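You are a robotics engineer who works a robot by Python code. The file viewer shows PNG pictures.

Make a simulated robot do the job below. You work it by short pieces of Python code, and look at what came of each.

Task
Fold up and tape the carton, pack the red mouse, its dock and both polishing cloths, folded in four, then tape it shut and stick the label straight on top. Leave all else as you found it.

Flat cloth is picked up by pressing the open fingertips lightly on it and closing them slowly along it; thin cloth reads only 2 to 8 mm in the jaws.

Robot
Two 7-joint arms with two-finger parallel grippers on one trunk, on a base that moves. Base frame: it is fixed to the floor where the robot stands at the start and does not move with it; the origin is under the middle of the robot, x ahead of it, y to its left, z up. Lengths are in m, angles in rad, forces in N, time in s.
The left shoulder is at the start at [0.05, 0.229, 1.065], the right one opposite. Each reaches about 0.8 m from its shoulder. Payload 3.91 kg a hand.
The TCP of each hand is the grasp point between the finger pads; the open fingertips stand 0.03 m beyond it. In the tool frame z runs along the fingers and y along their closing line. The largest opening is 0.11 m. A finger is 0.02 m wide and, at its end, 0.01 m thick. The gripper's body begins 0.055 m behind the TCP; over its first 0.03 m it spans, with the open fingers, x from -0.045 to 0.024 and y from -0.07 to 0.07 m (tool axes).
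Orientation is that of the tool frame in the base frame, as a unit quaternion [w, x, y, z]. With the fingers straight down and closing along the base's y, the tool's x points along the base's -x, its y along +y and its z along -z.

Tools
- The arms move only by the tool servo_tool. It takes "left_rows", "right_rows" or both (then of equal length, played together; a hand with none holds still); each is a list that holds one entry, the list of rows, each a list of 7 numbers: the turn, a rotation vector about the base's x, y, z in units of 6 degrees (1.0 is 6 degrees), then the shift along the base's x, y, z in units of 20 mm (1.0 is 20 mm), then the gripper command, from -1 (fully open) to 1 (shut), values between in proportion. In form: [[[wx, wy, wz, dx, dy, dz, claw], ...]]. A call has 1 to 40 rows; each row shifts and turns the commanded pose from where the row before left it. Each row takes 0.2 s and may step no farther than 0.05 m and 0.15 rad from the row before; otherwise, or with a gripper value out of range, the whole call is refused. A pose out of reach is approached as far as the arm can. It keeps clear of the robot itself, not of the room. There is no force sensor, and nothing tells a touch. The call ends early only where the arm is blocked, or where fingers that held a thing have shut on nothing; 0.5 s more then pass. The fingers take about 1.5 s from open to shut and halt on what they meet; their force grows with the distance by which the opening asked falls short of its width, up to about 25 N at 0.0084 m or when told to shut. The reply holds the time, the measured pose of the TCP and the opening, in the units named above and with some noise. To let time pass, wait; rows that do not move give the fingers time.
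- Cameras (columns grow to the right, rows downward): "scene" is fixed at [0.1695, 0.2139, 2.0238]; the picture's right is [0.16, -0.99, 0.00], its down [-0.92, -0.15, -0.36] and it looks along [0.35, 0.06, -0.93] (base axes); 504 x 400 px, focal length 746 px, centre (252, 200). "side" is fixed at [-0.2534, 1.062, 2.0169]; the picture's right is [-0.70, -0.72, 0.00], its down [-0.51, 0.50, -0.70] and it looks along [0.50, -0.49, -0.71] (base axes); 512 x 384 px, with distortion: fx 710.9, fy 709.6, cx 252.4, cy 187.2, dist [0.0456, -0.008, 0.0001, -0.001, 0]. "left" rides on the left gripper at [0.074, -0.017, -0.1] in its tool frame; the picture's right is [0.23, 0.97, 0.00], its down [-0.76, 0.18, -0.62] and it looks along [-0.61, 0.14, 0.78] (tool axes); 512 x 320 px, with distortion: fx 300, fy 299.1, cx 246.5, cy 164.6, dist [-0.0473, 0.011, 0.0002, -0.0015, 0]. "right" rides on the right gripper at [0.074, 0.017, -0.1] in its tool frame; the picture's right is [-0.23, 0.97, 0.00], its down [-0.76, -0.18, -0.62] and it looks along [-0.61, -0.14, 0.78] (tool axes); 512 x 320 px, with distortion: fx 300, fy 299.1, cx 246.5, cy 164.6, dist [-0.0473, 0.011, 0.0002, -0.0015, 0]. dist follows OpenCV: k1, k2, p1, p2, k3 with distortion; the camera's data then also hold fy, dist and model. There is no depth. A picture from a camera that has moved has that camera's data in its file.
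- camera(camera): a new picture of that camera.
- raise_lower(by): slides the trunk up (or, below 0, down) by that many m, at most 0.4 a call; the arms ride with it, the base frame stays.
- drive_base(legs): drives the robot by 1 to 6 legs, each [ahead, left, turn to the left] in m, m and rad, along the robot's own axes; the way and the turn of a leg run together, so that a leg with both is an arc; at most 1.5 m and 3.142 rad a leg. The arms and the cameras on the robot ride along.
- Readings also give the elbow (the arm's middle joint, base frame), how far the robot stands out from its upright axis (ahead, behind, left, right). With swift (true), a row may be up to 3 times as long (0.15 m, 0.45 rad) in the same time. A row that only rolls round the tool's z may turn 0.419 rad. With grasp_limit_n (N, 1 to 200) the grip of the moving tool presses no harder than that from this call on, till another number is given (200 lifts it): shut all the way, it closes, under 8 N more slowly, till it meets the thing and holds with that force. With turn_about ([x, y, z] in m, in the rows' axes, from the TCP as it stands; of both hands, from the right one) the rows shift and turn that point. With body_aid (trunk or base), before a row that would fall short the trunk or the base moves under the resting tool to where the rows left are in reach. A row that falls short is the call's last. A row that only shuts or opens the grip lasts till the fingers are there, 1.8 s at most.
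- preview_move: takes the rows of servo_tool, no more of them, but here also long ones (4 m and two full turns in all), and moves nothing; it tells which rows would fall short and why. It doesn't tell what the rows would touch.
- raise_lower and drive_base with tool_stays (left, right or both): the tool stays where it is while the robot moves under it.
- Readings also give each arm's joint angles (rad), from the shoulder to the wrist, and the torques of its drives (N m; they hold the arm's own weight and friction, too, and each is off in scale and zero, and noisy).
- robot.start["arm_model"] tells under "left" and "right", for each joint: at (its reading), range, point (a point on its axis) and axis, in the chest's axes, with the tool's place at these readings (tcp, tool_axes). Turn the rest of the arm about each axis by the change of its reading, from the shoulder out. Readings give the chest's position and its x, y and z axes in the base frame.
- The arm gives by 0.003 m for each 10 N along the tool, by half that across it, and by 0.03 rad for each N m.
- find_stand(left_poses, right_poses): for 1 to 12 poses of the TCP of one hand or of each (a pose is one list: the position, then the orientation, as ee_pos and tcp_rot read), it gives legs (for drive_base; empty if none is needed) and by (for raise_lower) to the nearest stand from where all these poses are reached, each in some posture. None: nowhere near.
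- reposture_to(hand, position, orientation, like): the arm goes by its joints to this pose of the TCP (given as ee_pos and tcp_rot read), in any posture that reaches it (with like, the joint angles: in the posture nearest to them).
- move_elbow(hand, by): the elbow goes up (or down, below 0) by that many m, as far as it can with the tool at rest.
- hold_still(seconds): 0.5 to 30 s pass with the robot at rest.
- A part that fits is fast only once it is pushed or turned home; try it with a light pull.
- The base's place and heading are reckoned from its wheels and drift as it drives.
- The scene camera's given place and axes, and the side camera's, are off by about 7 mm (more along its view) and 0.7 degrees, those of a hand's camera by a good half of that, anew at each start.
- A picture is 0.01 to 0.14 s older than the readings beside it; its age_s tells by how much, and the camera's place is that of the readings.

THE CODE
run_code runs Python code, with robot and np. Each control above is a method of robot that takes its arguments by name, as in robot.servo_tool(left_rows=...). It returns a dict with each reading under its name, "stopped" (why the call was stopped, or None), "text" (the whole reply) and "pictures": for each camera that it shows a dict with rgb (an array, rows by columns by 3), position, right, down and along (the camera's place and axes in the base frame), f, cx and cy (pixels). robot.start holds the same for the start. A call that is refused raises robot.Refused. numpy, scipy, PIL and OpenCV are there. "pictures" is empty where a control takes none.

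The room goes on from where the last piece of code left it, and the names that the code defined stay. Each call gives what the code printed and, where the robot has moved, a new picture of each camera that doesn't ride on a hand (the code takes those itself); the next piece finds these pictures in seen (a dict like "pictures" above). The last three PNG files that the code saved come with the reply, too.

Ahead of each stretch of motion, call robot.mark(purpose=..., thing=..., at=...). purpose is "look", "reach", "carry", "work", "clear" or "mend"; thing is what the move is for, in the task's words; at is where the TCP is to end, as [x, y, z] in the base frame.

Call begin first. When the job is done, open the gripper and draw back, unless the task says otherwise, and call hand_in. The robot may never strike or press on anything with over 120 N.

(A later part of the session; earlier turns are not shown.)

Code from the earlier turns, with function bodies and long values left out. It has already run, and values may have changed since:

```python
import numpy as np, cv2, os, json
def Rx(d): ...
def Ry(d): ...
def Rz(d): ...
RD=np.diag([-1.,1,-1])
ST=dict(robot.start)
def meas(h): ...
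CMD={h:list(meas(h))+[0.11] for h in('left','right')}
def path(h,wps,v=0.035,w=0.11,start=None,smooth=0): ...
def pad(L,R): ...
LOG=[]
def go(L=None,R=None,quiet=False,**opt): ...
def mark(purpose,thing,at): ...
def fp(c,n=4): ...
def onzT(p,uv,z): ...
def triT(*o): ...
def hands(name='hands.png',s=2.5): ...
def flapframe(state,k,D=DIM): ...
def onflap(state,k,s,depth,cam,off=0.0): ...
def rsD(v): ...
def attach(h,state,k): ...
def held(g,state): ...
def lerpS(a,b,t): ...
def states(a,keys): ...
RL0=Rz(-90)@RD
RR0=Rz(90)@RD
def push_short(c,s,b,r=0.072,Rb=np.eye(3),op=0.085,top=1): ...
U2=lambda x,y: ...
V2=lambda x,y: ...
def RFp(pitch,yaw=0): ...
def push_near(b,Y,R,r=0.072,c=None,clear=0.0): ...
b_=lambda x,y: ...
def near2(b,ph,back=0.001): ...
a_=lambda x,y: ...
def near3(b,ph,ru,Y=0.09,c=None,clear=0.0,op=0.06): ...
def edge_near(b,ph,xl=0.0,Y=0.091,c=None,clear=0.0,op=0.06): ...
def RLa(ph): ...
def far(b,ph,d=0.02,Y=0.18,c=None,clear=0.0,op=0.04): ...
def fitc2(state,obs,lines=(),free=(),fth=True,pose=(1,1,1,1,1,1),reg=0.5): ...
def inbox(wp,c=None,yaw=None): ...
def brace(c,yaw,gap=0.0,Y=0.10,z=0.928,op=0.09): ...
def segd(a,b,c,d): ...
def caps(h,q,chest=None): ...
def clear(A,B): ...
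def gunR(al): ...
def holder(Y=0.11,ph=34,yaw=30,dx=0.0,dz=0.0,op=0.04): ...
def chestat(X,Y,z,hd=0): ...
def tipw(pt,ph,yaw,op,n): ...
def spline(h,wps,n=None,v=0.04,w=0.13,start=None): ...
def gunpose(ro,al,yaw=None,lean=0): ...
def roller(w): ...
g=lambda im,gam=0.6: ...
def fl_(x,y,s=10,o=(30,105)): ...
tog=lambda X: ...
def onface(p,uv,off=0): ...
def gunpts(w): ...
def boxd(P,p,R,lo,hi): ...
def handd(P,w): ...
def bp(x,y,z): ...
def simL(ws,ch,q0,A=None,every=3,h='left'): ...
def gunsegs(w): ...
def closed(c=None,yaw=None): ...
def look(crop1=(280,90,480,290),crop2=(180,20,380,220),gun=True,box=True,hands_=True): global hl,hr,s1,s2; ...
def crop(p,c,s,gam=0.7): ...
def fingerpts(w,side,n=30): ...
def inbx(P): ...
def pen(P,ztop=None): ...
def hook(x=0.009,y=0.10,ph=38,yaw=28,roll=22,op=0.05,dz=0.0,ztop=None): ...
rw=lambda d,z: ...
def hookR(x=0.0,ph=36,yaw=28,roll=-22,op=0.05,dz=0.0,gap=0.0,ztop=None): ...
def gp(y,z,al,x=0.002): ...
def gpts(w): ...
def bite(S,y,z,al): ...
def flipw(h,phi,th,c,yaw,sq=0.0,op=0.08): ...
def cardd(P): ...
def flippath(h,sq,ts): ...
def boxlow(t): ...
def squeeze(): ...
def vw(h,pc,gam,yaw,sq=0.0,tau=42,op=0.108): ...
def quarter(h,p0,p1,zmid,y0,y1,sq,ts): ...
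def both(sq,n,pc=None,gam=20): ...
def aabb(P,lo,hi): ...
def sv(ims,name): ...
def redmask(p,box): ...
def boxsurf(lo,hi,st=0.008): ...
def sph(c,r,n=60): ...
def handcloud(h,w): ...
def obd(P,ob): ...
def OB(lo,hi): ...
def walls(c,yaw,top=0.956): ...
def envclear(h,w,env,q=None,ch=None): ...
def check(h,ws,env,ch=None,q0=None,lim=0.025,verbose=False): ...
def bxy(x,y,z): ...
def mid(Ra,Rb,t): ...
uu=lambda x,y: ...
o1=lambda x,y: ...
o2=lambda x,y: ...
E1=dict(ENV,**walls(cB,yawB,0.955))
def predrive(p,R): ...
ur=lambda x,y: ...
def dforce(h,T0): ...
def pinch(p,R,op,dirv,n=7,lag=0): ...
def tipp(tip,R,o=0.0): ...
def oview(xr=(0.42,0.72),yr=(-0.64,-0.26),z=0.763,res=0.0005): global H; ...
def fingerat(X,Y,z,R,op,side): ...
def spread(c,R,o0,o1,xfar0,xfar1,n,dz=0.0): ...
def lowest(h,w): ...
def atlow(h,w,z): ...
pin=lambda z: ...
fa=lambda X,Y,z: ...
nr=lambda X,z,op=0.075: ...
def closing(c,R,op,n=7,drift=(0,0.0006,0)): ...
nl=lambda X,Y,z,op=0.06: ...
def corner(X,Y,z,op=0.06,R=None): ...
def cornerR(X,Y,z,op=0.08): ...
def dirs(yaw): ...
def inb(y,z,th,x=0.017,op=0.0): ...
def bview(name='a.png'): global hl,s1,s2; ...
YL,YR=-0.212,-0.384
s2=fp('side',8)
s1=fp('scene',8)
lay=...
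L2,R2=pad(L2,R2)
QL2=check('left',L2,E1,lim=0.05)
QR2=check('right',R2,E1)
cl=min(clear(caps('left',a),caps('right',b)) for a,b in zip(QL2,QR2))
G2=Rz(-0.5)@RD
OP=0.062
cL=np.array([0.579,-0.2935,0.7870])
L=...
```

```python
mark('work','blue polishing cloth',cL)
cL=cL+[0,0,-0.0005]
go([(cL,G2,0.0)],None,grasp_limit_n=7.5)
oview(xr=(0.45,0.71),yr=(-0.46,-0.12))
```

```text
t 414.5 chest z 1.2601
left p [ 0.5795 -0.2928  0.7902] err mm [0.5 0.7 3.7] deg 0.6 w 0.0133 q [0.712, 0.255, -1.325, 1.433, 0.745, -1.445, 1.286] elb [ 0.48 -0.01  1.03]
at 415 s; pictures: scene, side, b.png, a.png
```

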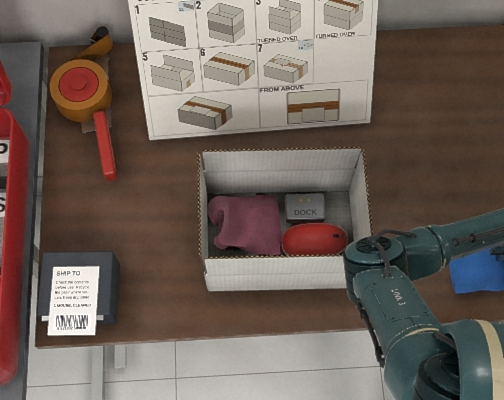

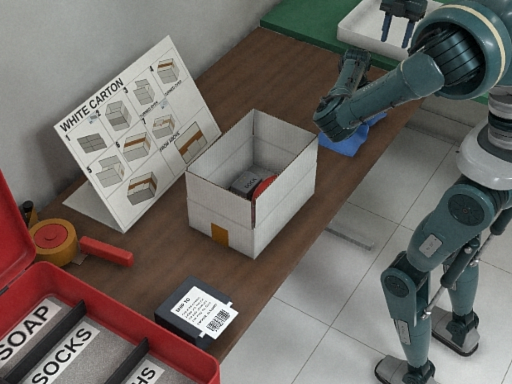

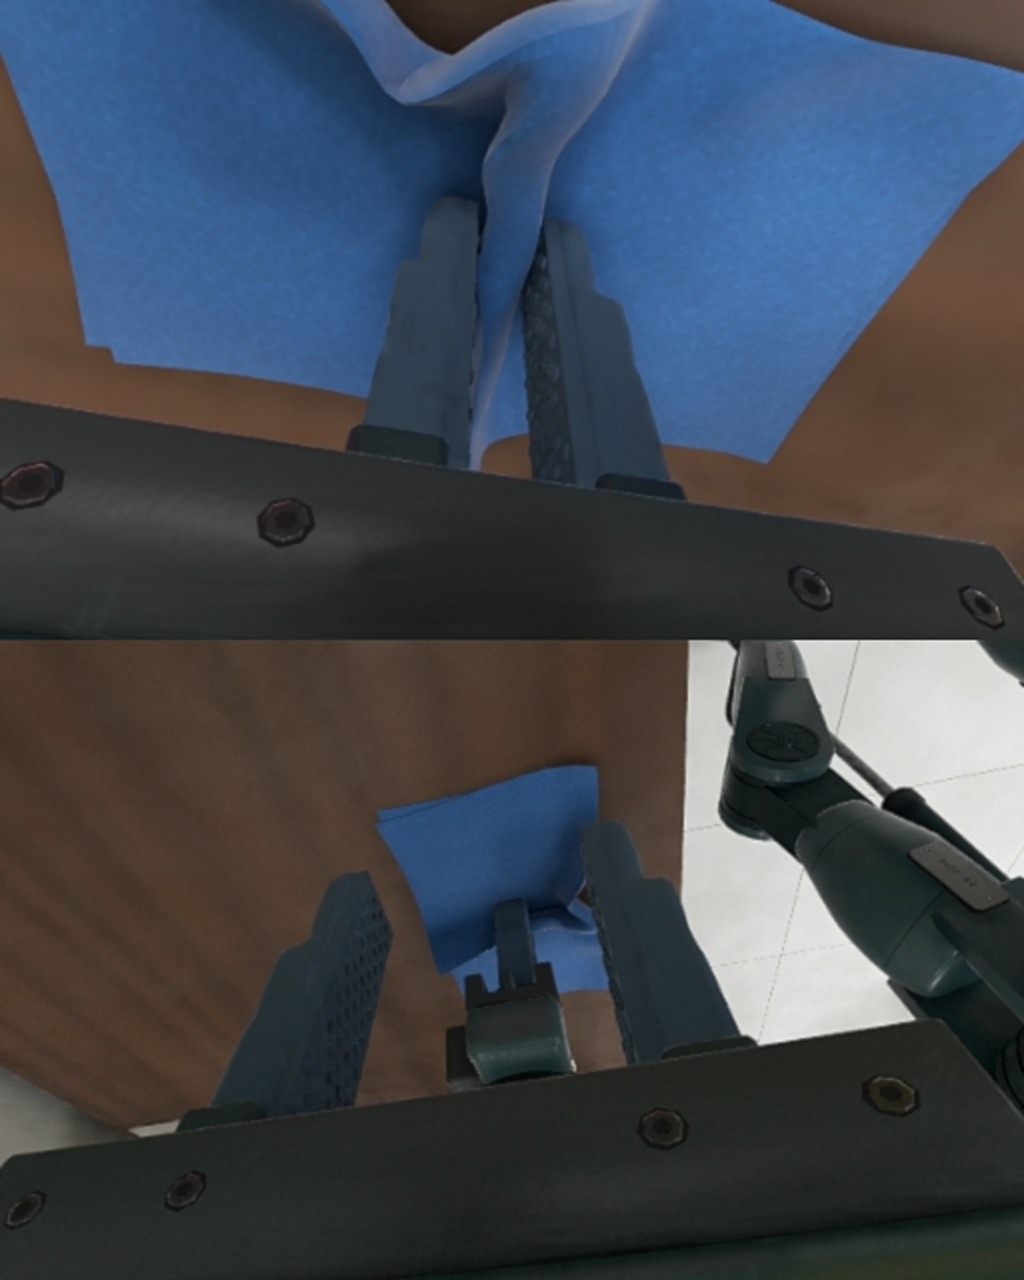

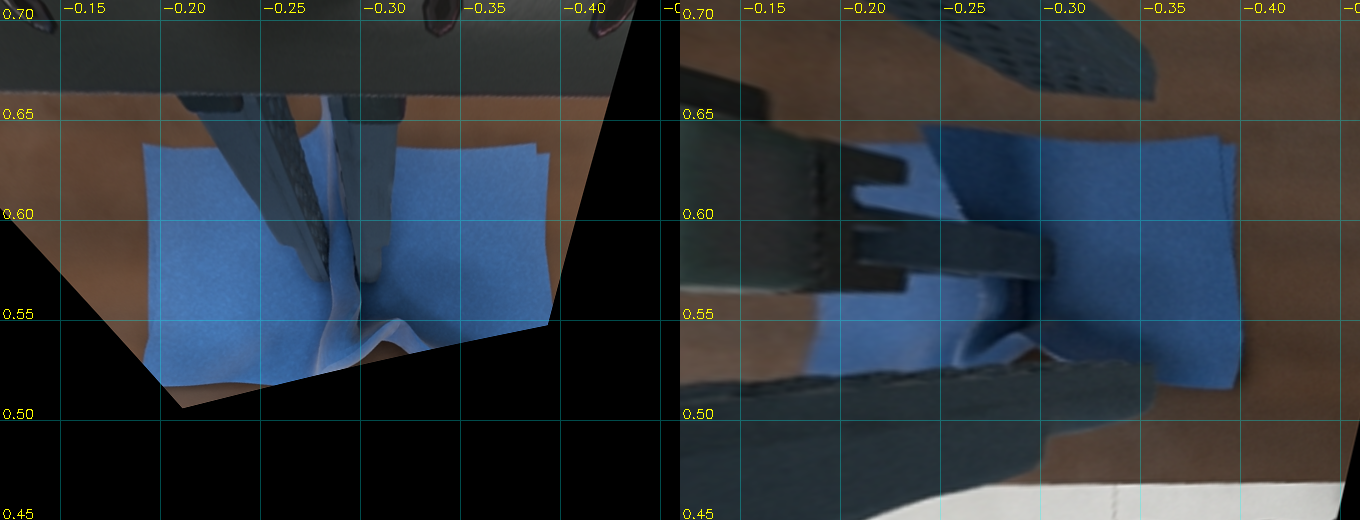

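```python
go([(cL+[0,0,0.0008],G2,0.0)],None,grasp_limit_n=200)
pl_=meas('left')[0]
L=path('left',[(pl_+[0,0,0.012],None,None,1),(pl_+[0.003,0,0.07],None,None,3),(pl_+[0.010,0.005,0.15],None,None,3)])
if ST['left_grip_width']<0.006:
    mark('work','blue polishing cloth',L[-1][0])
    go(L,None)
H=hands('b.png',2); s2=fp('side',4); s1=fp('scene',4); sv([crop(s2,(290,60,400,170),7,0.7),crop(s1,(394,190,504,300),7,0.7)],'a.png')
```

```text
t 415.3 chest z 1.2601
left p [ 0.5795 -0.2932  0.7902] err mm [0.5 0.3 2.9] deg 0.4 w 0.011 q [0.712, 0.253, -1.323, 1.428, 0.752, -1.447, 1.279] elb [ 0.48 -0.01  1.03]
at 415 s; pictures: scene, side, b.png, a.png
```

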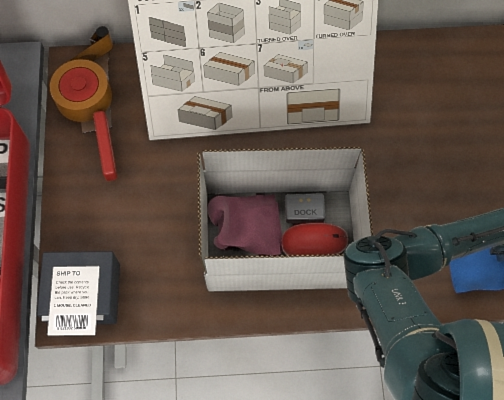

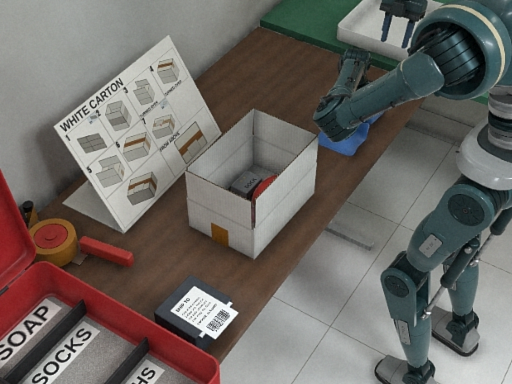

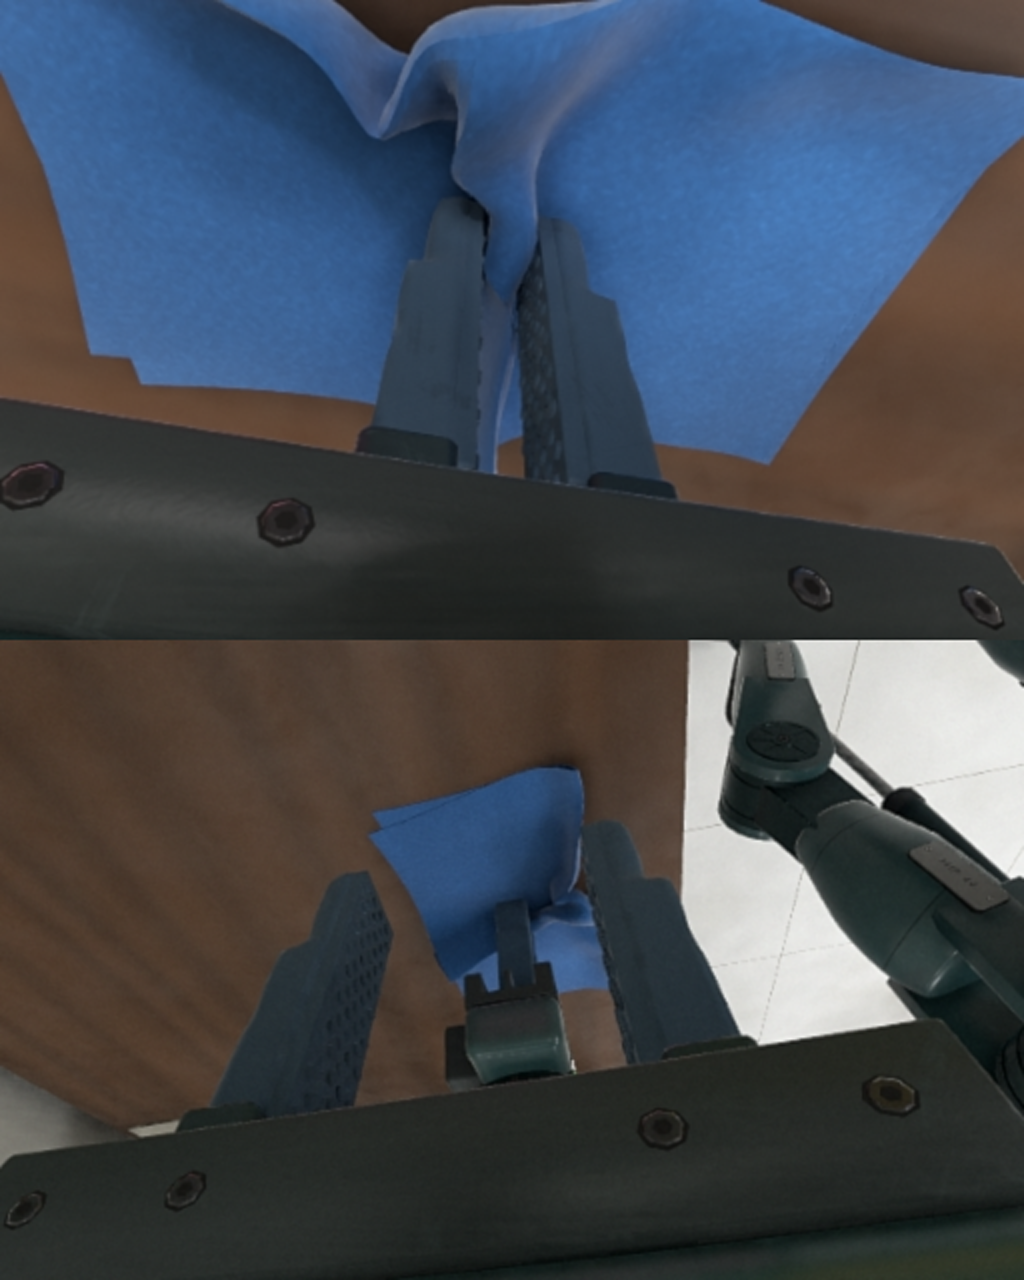

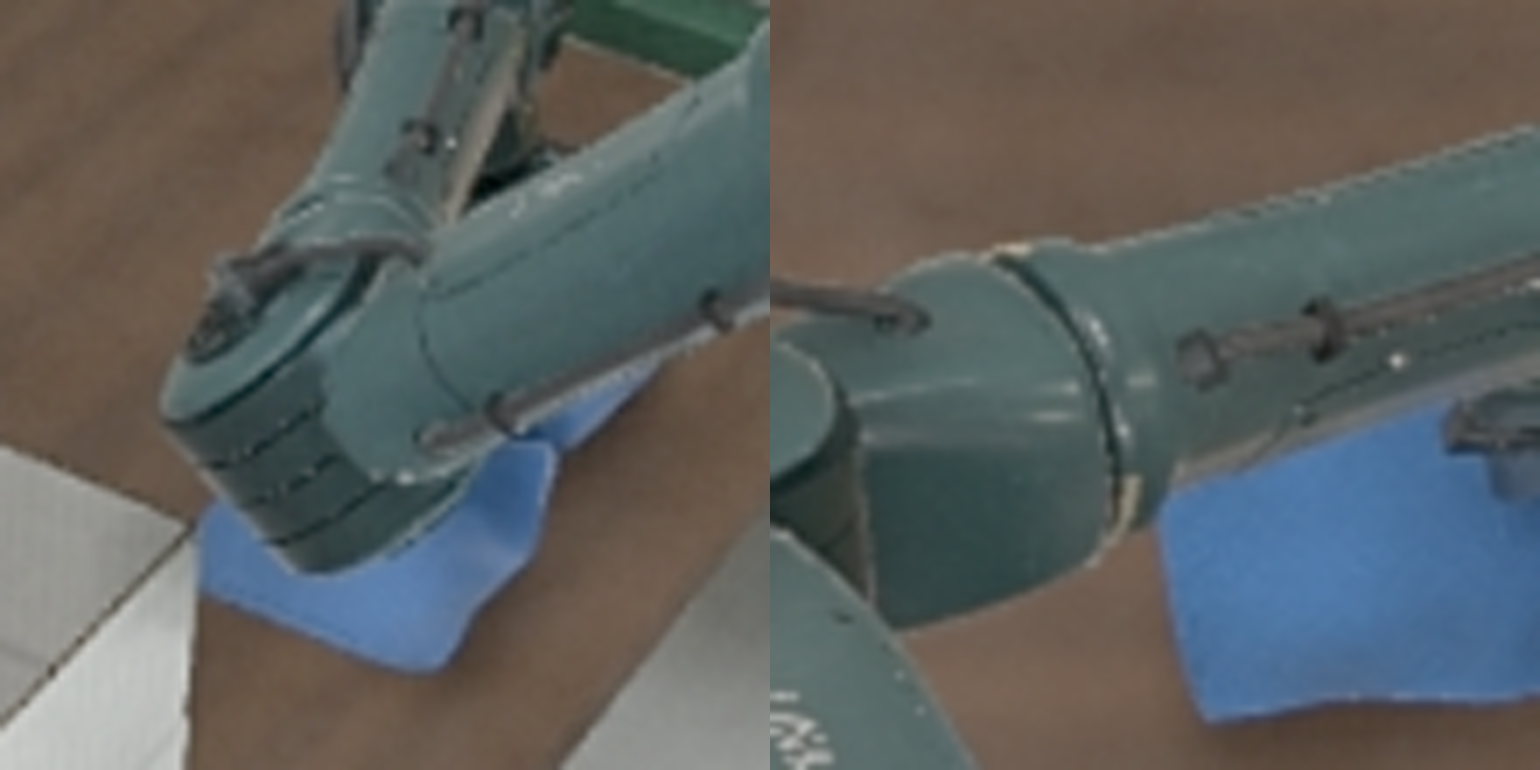

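```python
mark('work','blue polishing cloth',L[-1][0])
go([(pl_+[0,0,0.001],G2,0.0),(pl_+[0,0,0.004],G2,0.0),(pl_+[0,0,0.012],G2,0.0)],None)
H=hands('b.png',2); sv([crop(H['left'],(150,0,350,240),4),crop(H['right'],(170,50,330,200),6)],'a.png')
```

```text
t 416.3 chest z 1.2602
left p [ 0.5789 -0.2926  0.802 ] err mm [-0.6  0.6 -0.2] deg 0.3 w 0.0108 q [0.721, 0.265, -1.311, 1.468, 0.764, -1.478, 1.29] elb [ 0.49 -0.01  1.03]
at 416 s; pictures: scene, side, b.png, a.png
```

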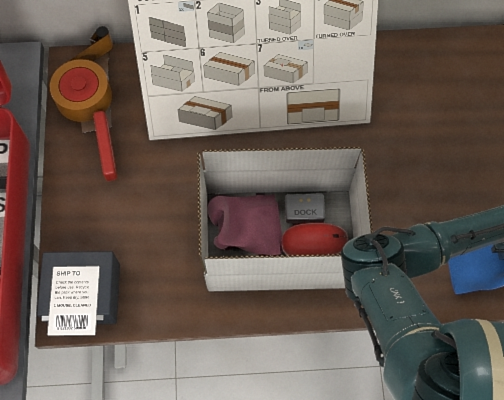

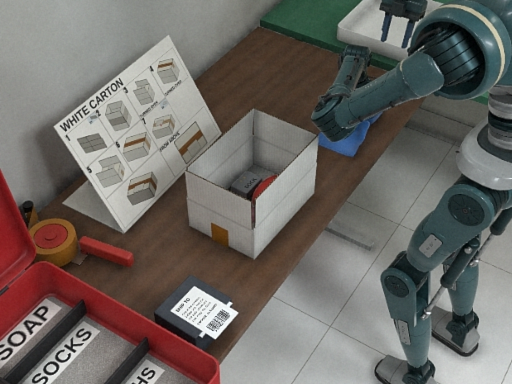

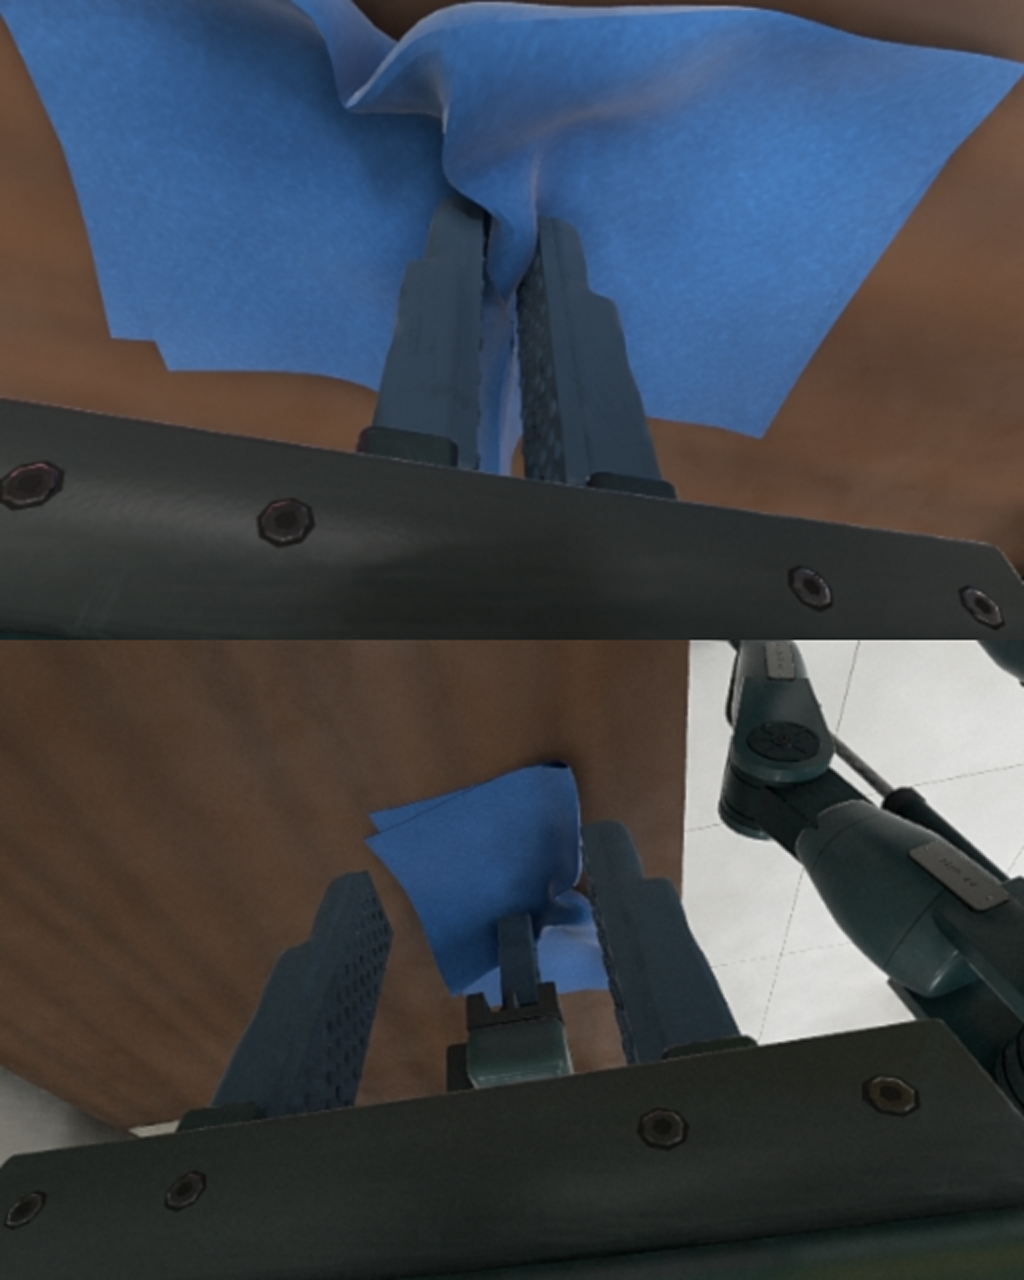

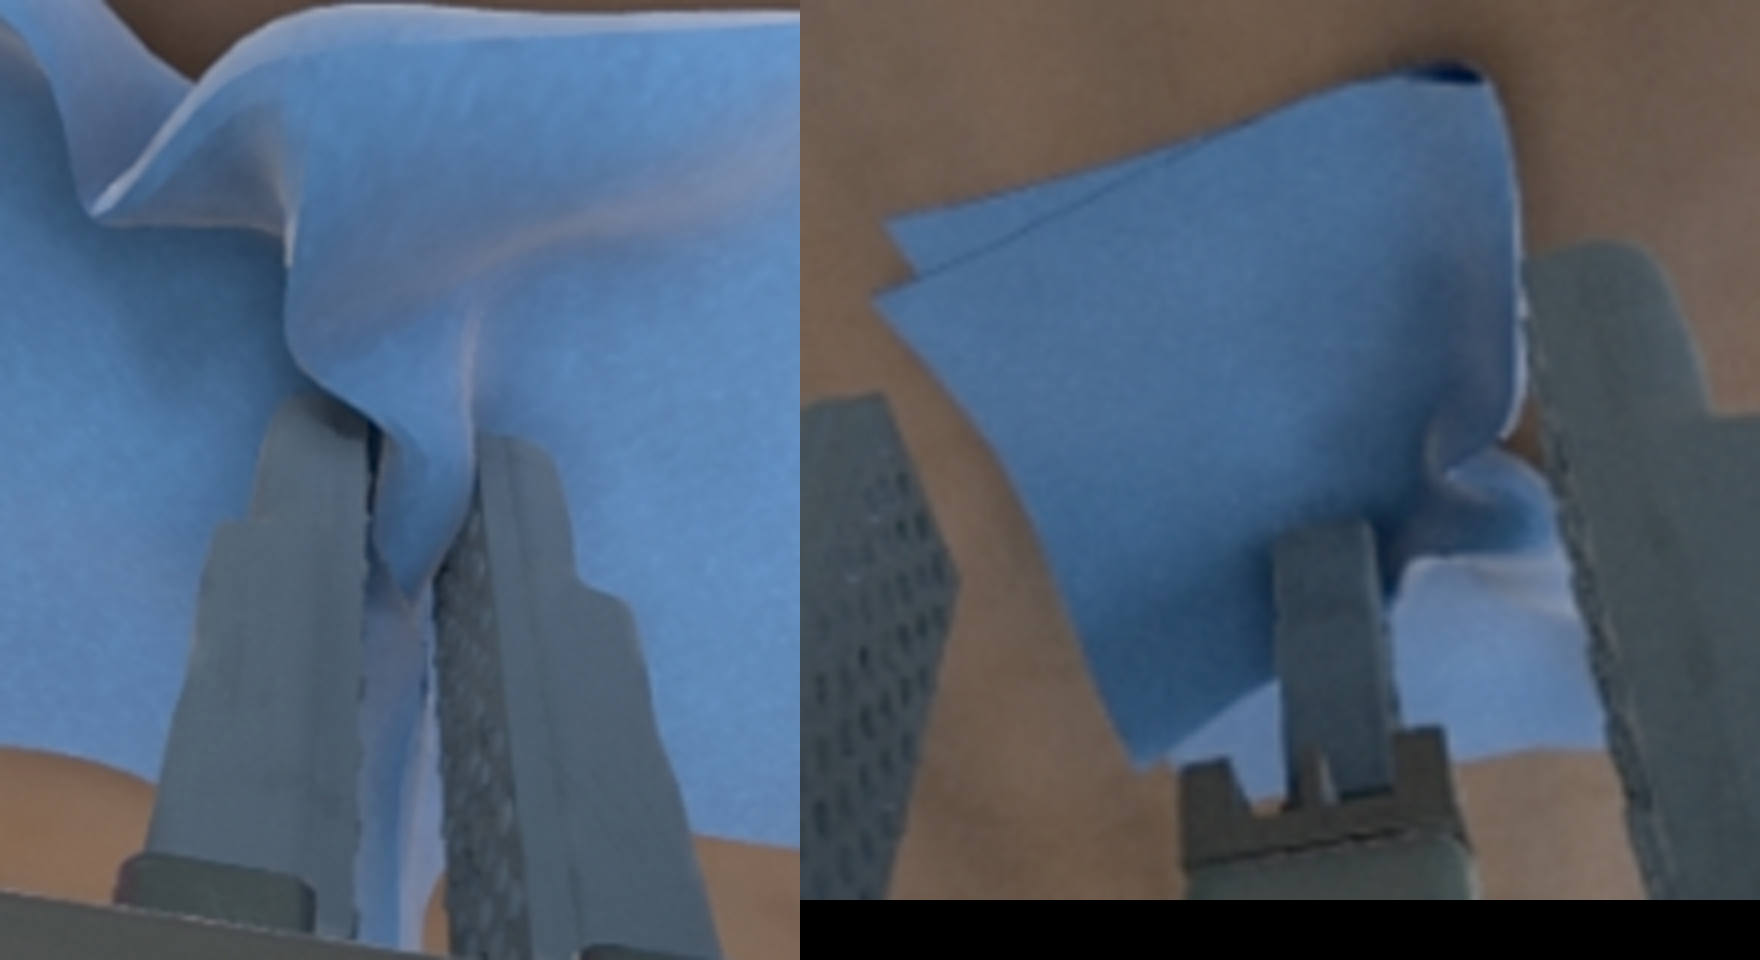

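```python
go(L[1:4],None)
H=hands('b.png',2); s2=fp('side',4); sv([crop(s2,(290,60,400,170),7,0.7),crop(H['right'],(170,50,330,200),6)],'a.png')
```

```text
t 417.2 chest z 1.2603
left p [ 0.5821 -0.2918  0.8604] err mm [-0.3  1.5  0.2] deg 0.2 w 0.0106 q [0.794, 0.3, -1.276, 1.613, 0.834, -1.609, 1.346] elb [ 0.5  -0.    1.05]
at 418 s; pictures: scene, side, b.png, a.png
```

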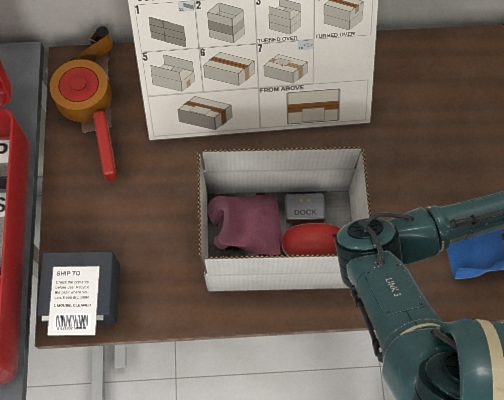

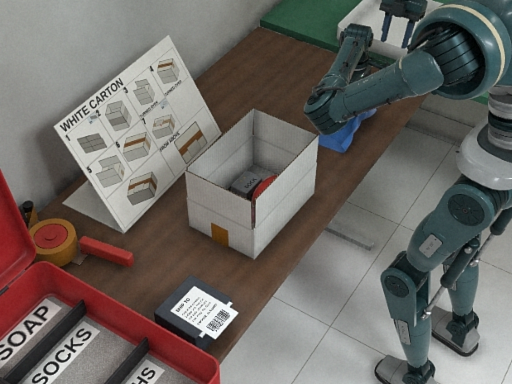

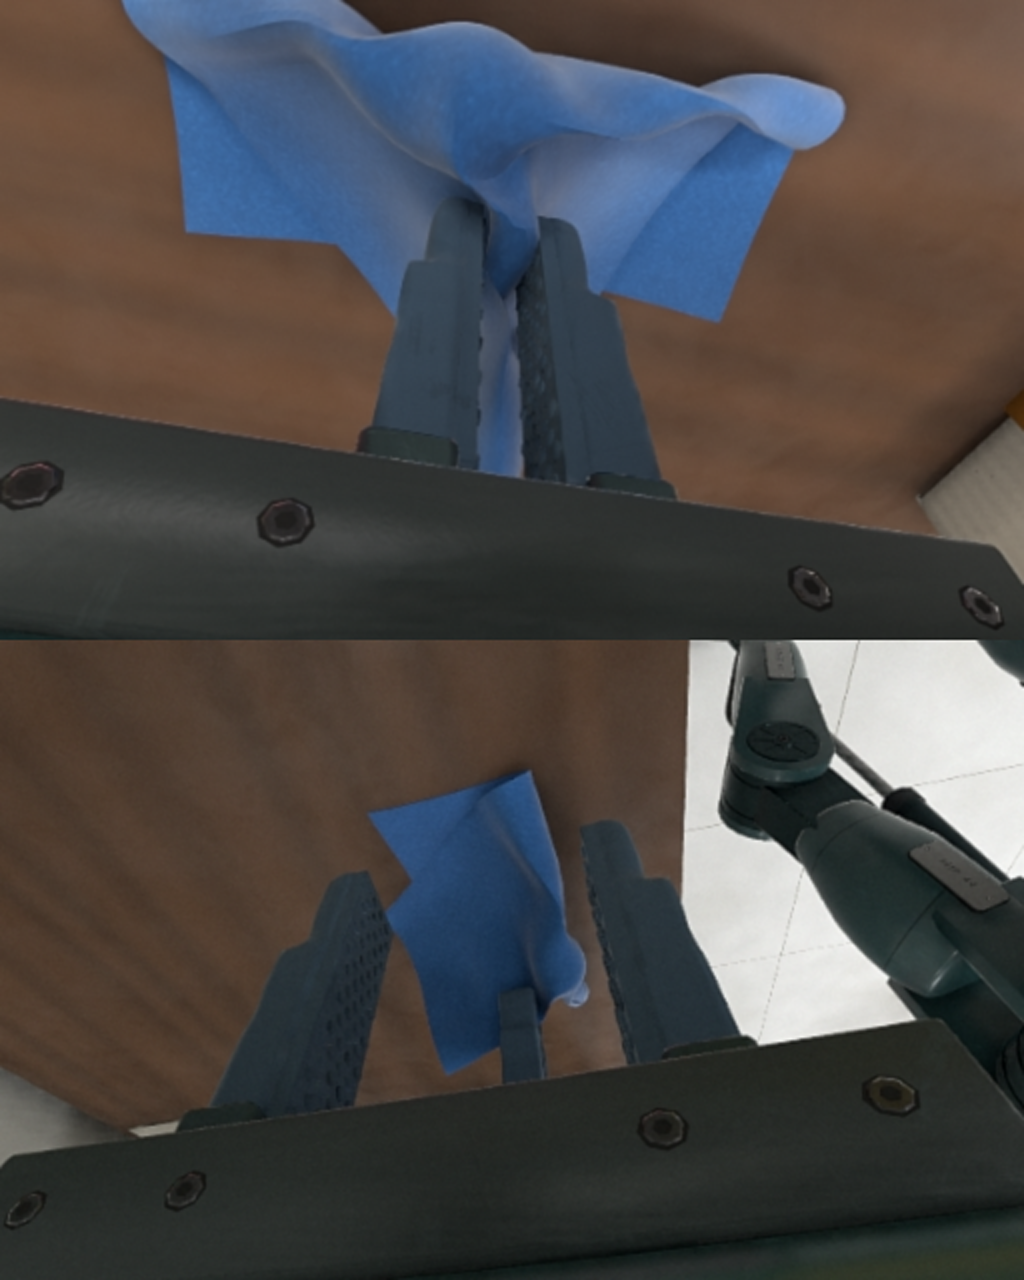

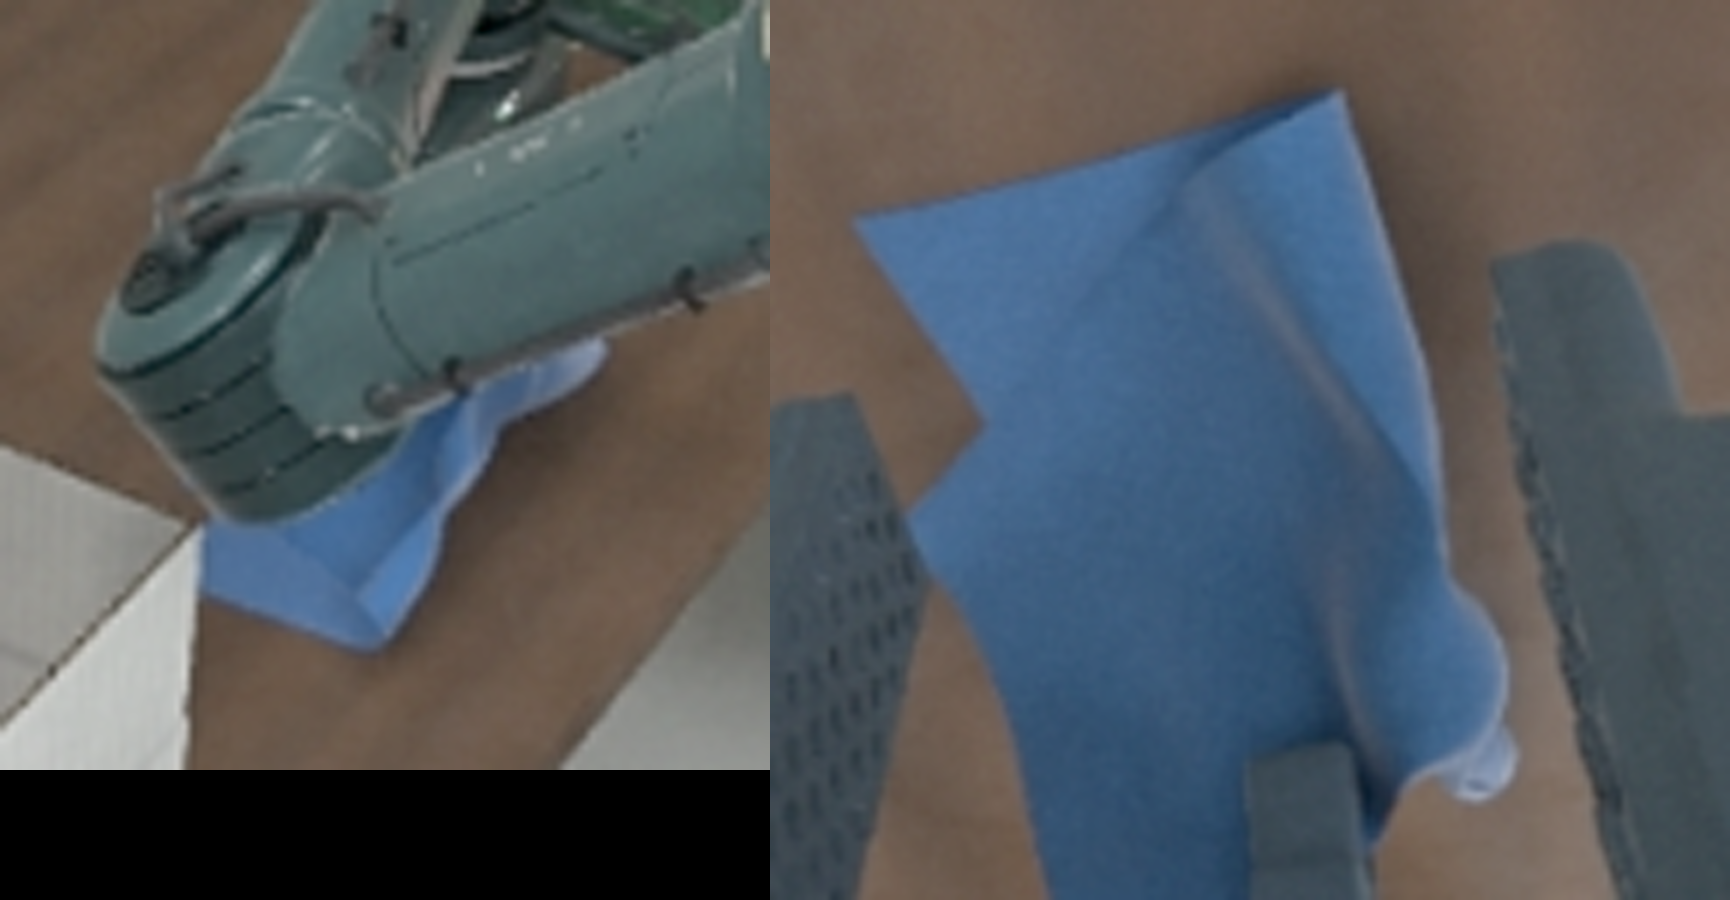

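```python
mark('mend','blue polishing cloth',pl_)
L=path('left',[(pl_+[0,0,0.035],None,None,2),(pl_+[0,0,0.012],None,None,2),(pl_+[0,0,0.004],None,None,1)])
go(L,None); oview(xr=(0.45,0.71),yr=(-0.46,-0.12))
```

```text
t 419.0 chest z 1.2603
left p [ 0.5797 -0.2923  0.7939] err mm [ 0.2  1.  -0.3] deg 0.1 w 0.0108 q [0.714, 0.26, -1.319, 1.443, 0.757, -1.454, 1.283] elb [ 0.48 -0.01  1.03]
at 419 s; pictures: scene, side, b.png, a.png
```

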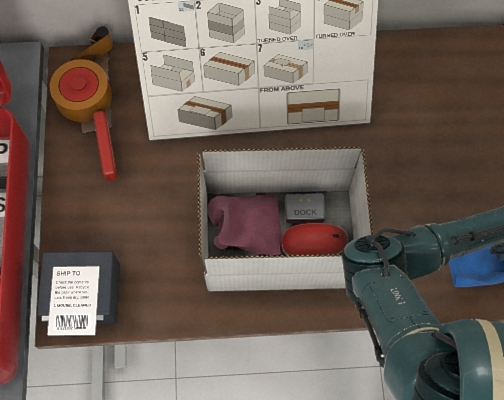

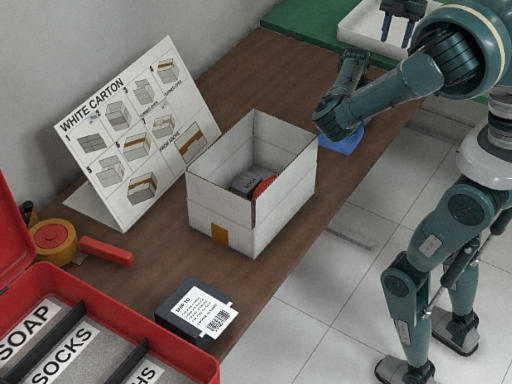

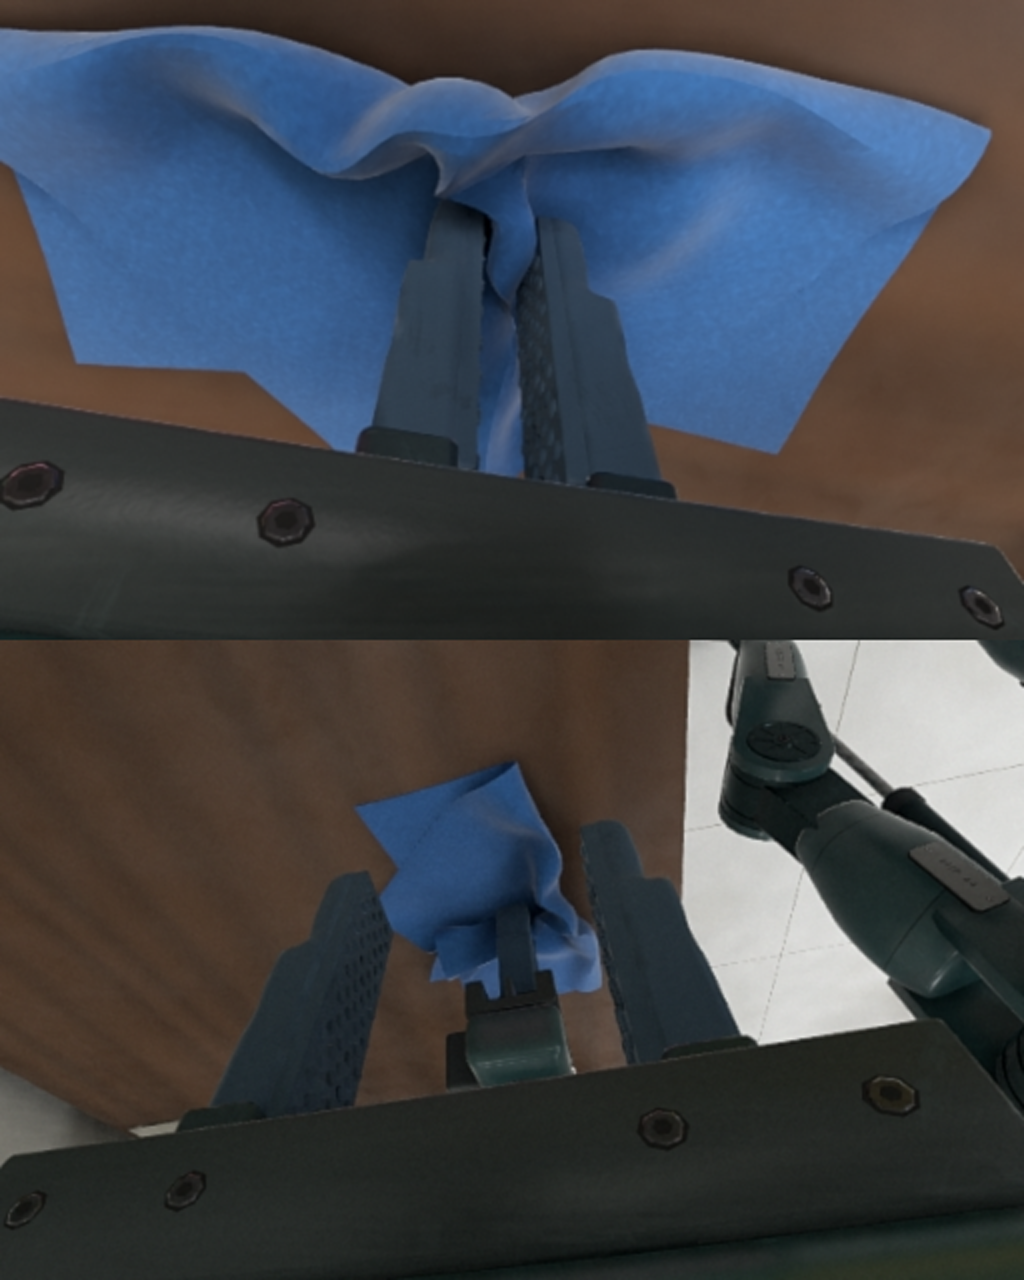

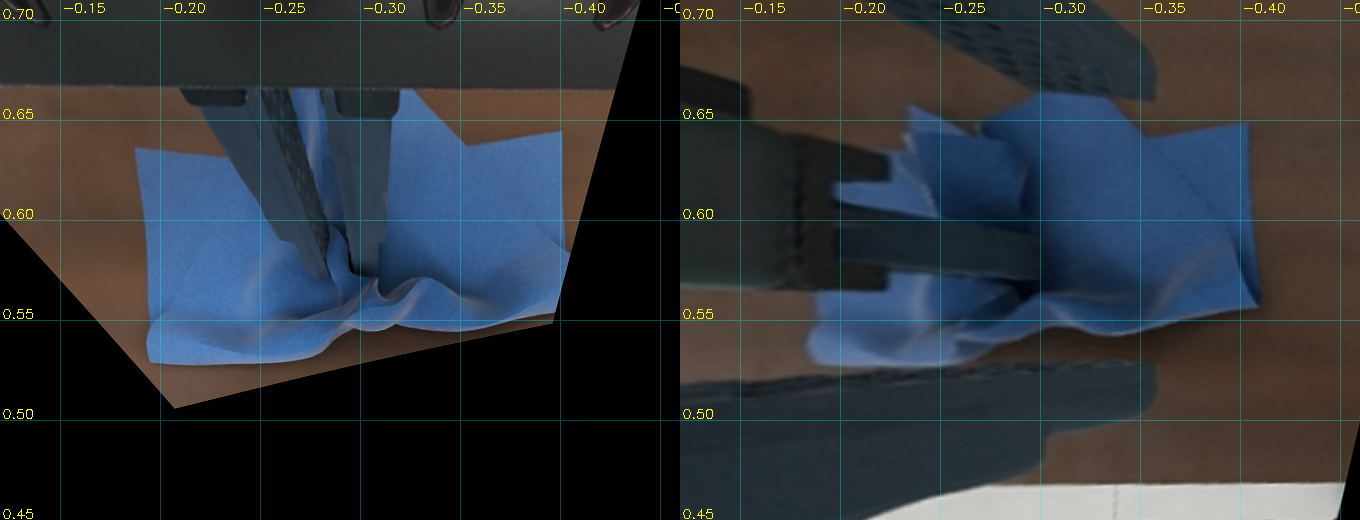

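```python
print([(round(r['time'],1),r['left_grip_width']) for r in LOG if 355<r['time']<375])
nL,aL=dirs(-4); nR,aR=dirs(3)
BLc=np.array([0.636,-0.188,0]); BRc=np.array([0.646,-0.403,0])
Gl=Rz(-4)@RD@Rx(0.3); Gr=Rz(3)@RR0
cL=BLc-0.029*aL-0.003*nL+[0,0,0.7865]; cR_=BRc-0.001*aR-0.029*nR+[0,0,0.7885]
p0=CMD['left'][0]
L=path('left',[(p0+[0,0,0.002],None,0.022,1),(p0+[0,0,0.008],None,0.032,1),(p0+[0,0,0.03],None,0.04,1),(p0+[0,0,0.055],None,0.046,1)])
L+=spline('left',[(cL+[-0.012,-0.015,0.065],None,None),(cL+[0,0,0.04],Gl,0.046)],start=L[-1],n=4)
R=spline('right',[([0.60,-0.44,0.90],mid(CMD['right'][1],Gr,0.6),0.046),(cR_+[0,0,0.04],Gr,0.046)],n=len(L))
QL=check('left',L,E1,lim=0.05); QR=check('right',R,E1,lim=0.04); cl=min(clear(caps('left',a),caps('right',b)) for a,b in zip(QL,QR)); print(cl)
check('left',[(cL,Gl,0.046)],E1,q0=QL[-1],lim=0.05)
mark('mend','blue polishing cloth',cL)
if cl[0]>0.025:
    go(L,R); oview(xr=(0.50,0.72),yr=(-0.45,-0.14),res=0.0004,z=0.761)
```

```text
[(358.0, 0.0533), (359.8, 0.0625), (364.0, 0.013), (365.1, 0.0088), (366.8, 0.0025), (372.0, 0.0025)]
left 8 rows; margin 0.42 err 0.0001 end q [ 0.77  0.47 -1.24  1.53  0.88 -1.46  1.08] elb [0.49 0.05 1.06] {'table': (0.0062, 'fing', 0), 'near': (0.0377, 'upper', 0), 'rgt': (0.0387, 'upper', 0)}
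right 8 rows; margin 0.53 err 0.0000 end q [ 1.33  0.3  -2.03  1.4   1.41 -1.01 -0.59] elb [ 0.47 -0.61  1.18] {'table': (0.0385, 'fing', 7)}
(np.float64(0.041), 'body', 'motor')
left 1 rows; margin 0.64 err 0.0000 end q [ 0.73  0.43 -1.26  1.41  0.84 -1.37  1.04] elb [0.49 0.04 1.05] {'table': (-0.0037, 'fing', 0), 'near': (0.0273, 'fore', 0), 'rgt': (0.0271, 'fore', 0)}
t 421.2 chest z 1.2615
left p [ 0.6311 -0.2156  0.8267] err mm [0.1 1.1 0.2] deg 0.5 w 0.0457 q [0.766, 0.471, -1.237, 1.536, 0.871, -1.456, 1.08] elb [0.49 0.05 1.06]
right p [ 0.6168 -0.4047  0.8283] err mm [-0.3  0.8 -0.2] deg 0.2 w 0.0472 q [1.332, 0.297, -2.042, 1.398, 1.41, -1.009, -0.59] elb [ 0.47 -0.61  1.18]
at 421 s; pictures: scene, side, b.png, a.png
```

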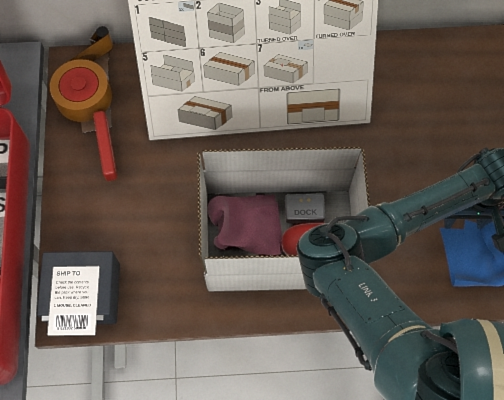

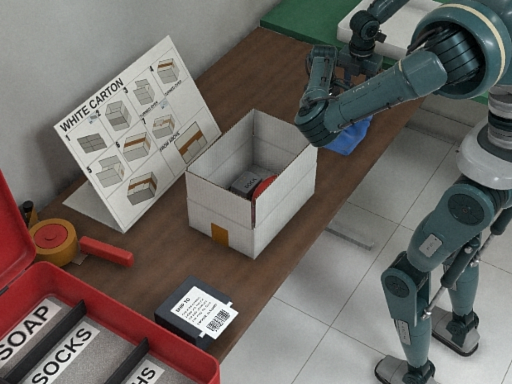

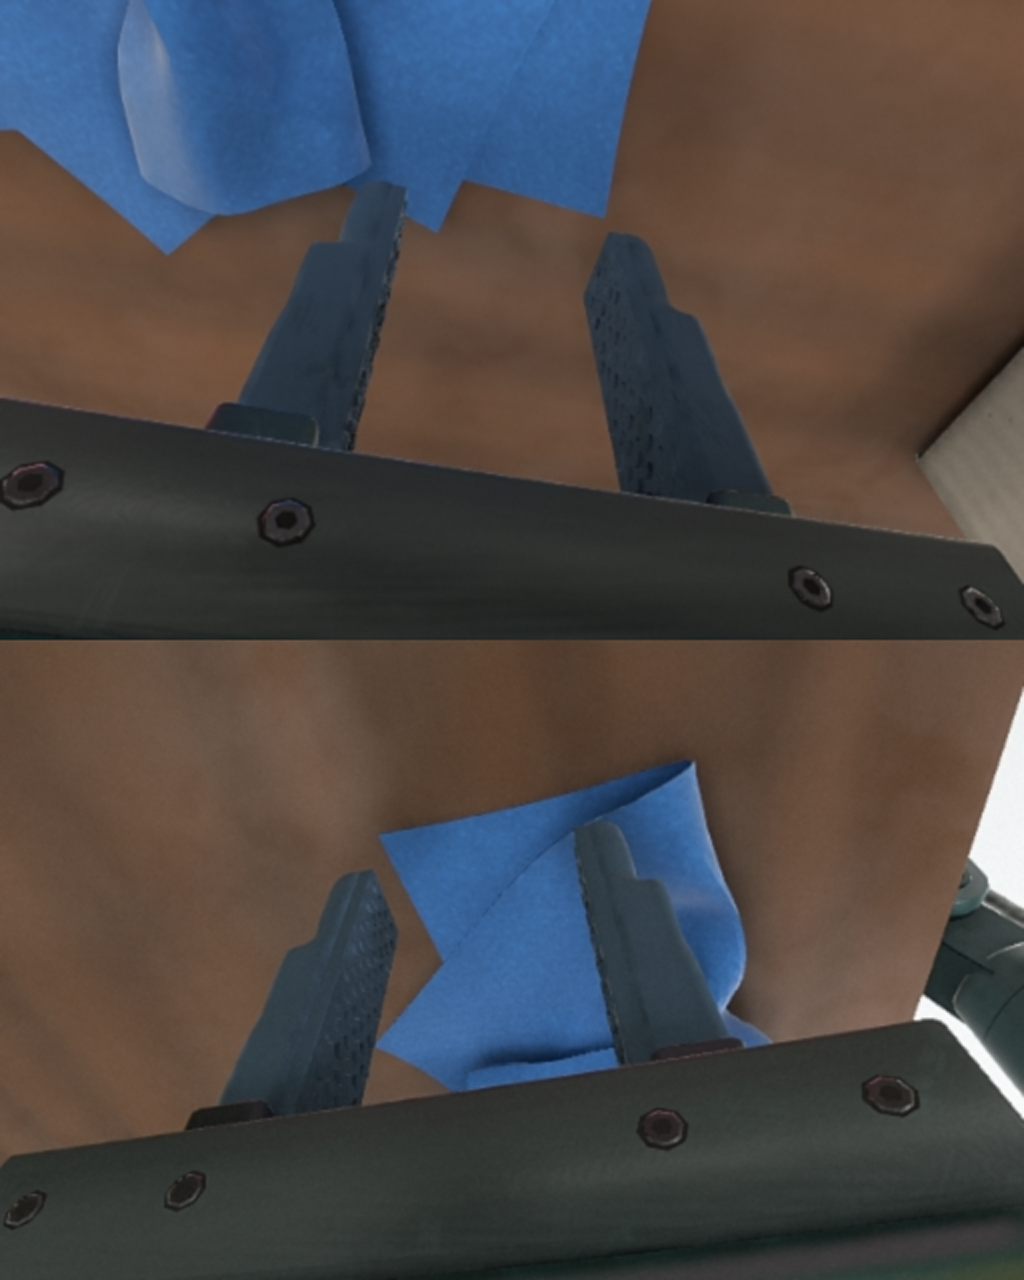

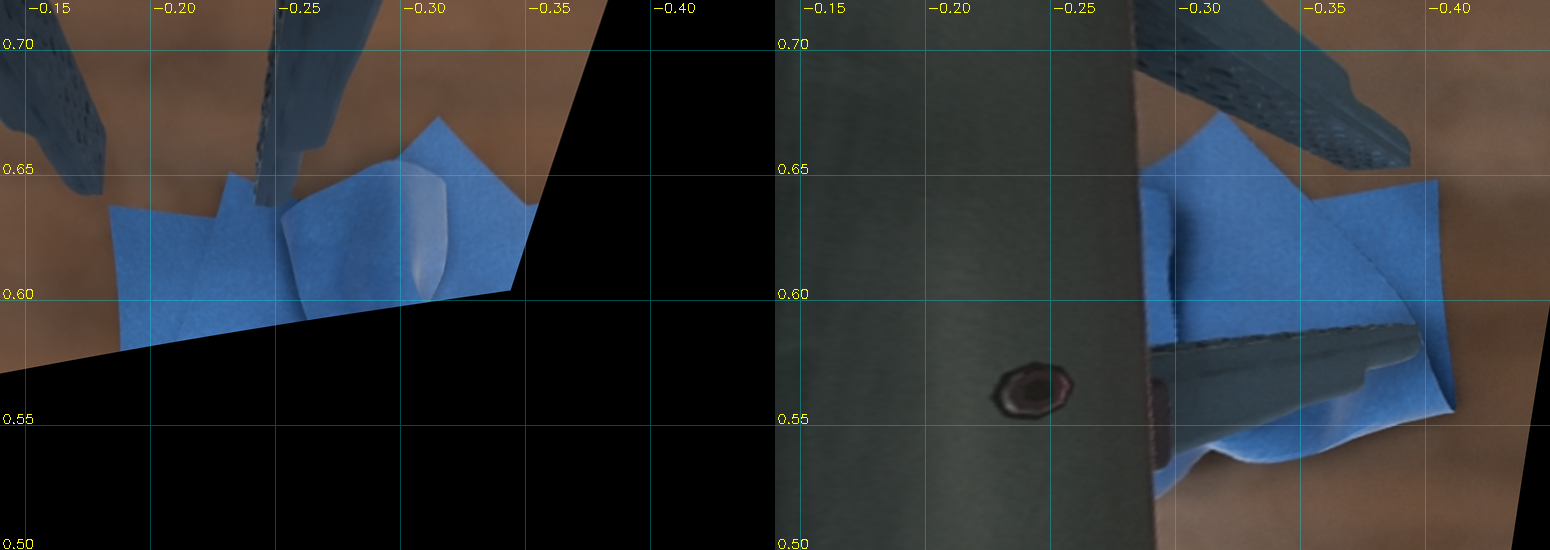

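```python
nL,aL=dirs(4); nR,aR=dirs(3)
Gl=Rz(4)@Ry(-0.55)@RL0; Gr=Rz(3)@RR0
cL=np.array([0.6085,-0.1895,0.7866]); cR_=np.array([0.619,-0.4075,0.7886])
L=path('left',[(cL+[0,0,0.025],Gl,0.046,10)])
R=path('right',[(cR_+[0,0,0.025],Gr,0.046,10)])
QL=check('left',L+[(cL,Gl,0.046)],E1,lim=0.05); QR=check('right',R+[(cR_,Gr,0.046)],E1,lim=0.04); cl=min(clear(caps('left',a),caps('right',b)) for a,b in zip(QL,QR)); print(cl)
go(L,R); oview(xr=(0.52,0.70),yr=(-0.45,-0.14),res=0.0004,z=0.761)
```

```text
left 11 rows; margin 0.56 err 0.0002 end q [ 0.86  0.56 -1.53  1.55  0.95 -1.24 -0.24] elb [0.5  0.07 1.08] {'table': (-0.0037, 'fing', 10), 'near': (0.0385, 'fore', 10), 'rgt': (0.0365, 'fore', 10)}
right 11 rows; margin 0.51 err 0.0000 end q [ 1.25  0.25 -2.06  1.27  1.4  -0.95 -0.64] elb [ 0.47 -0.6   1.16] {'table': (-0.0014, 'fing', 10)}
(np.float64(0.061), 'body', 'motor')
t 423.6 chest z 1.2607
left p [ 0.6074 -0.1888  0.8113] err mm [-1.1  0.7 -0.3] deg 0.2 w 0.0457 q [0.902, 0.59, -1.524, 1.63, 0.977, -1.285, -0.222] elb [0.51 0.08 1.09]
right p [ 0.6185 -0.4075  0.8133] err mm [-0.5 -0.  -0.3] deg 0.2 w 0.0472 q [1.3, 0.286, -2.044, 1.351, 1.403, -0.99, -0.613] elb [ 0.47 -0.61  1.17]
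at 424 s; pictures: scene, side, b.png, a.png
```

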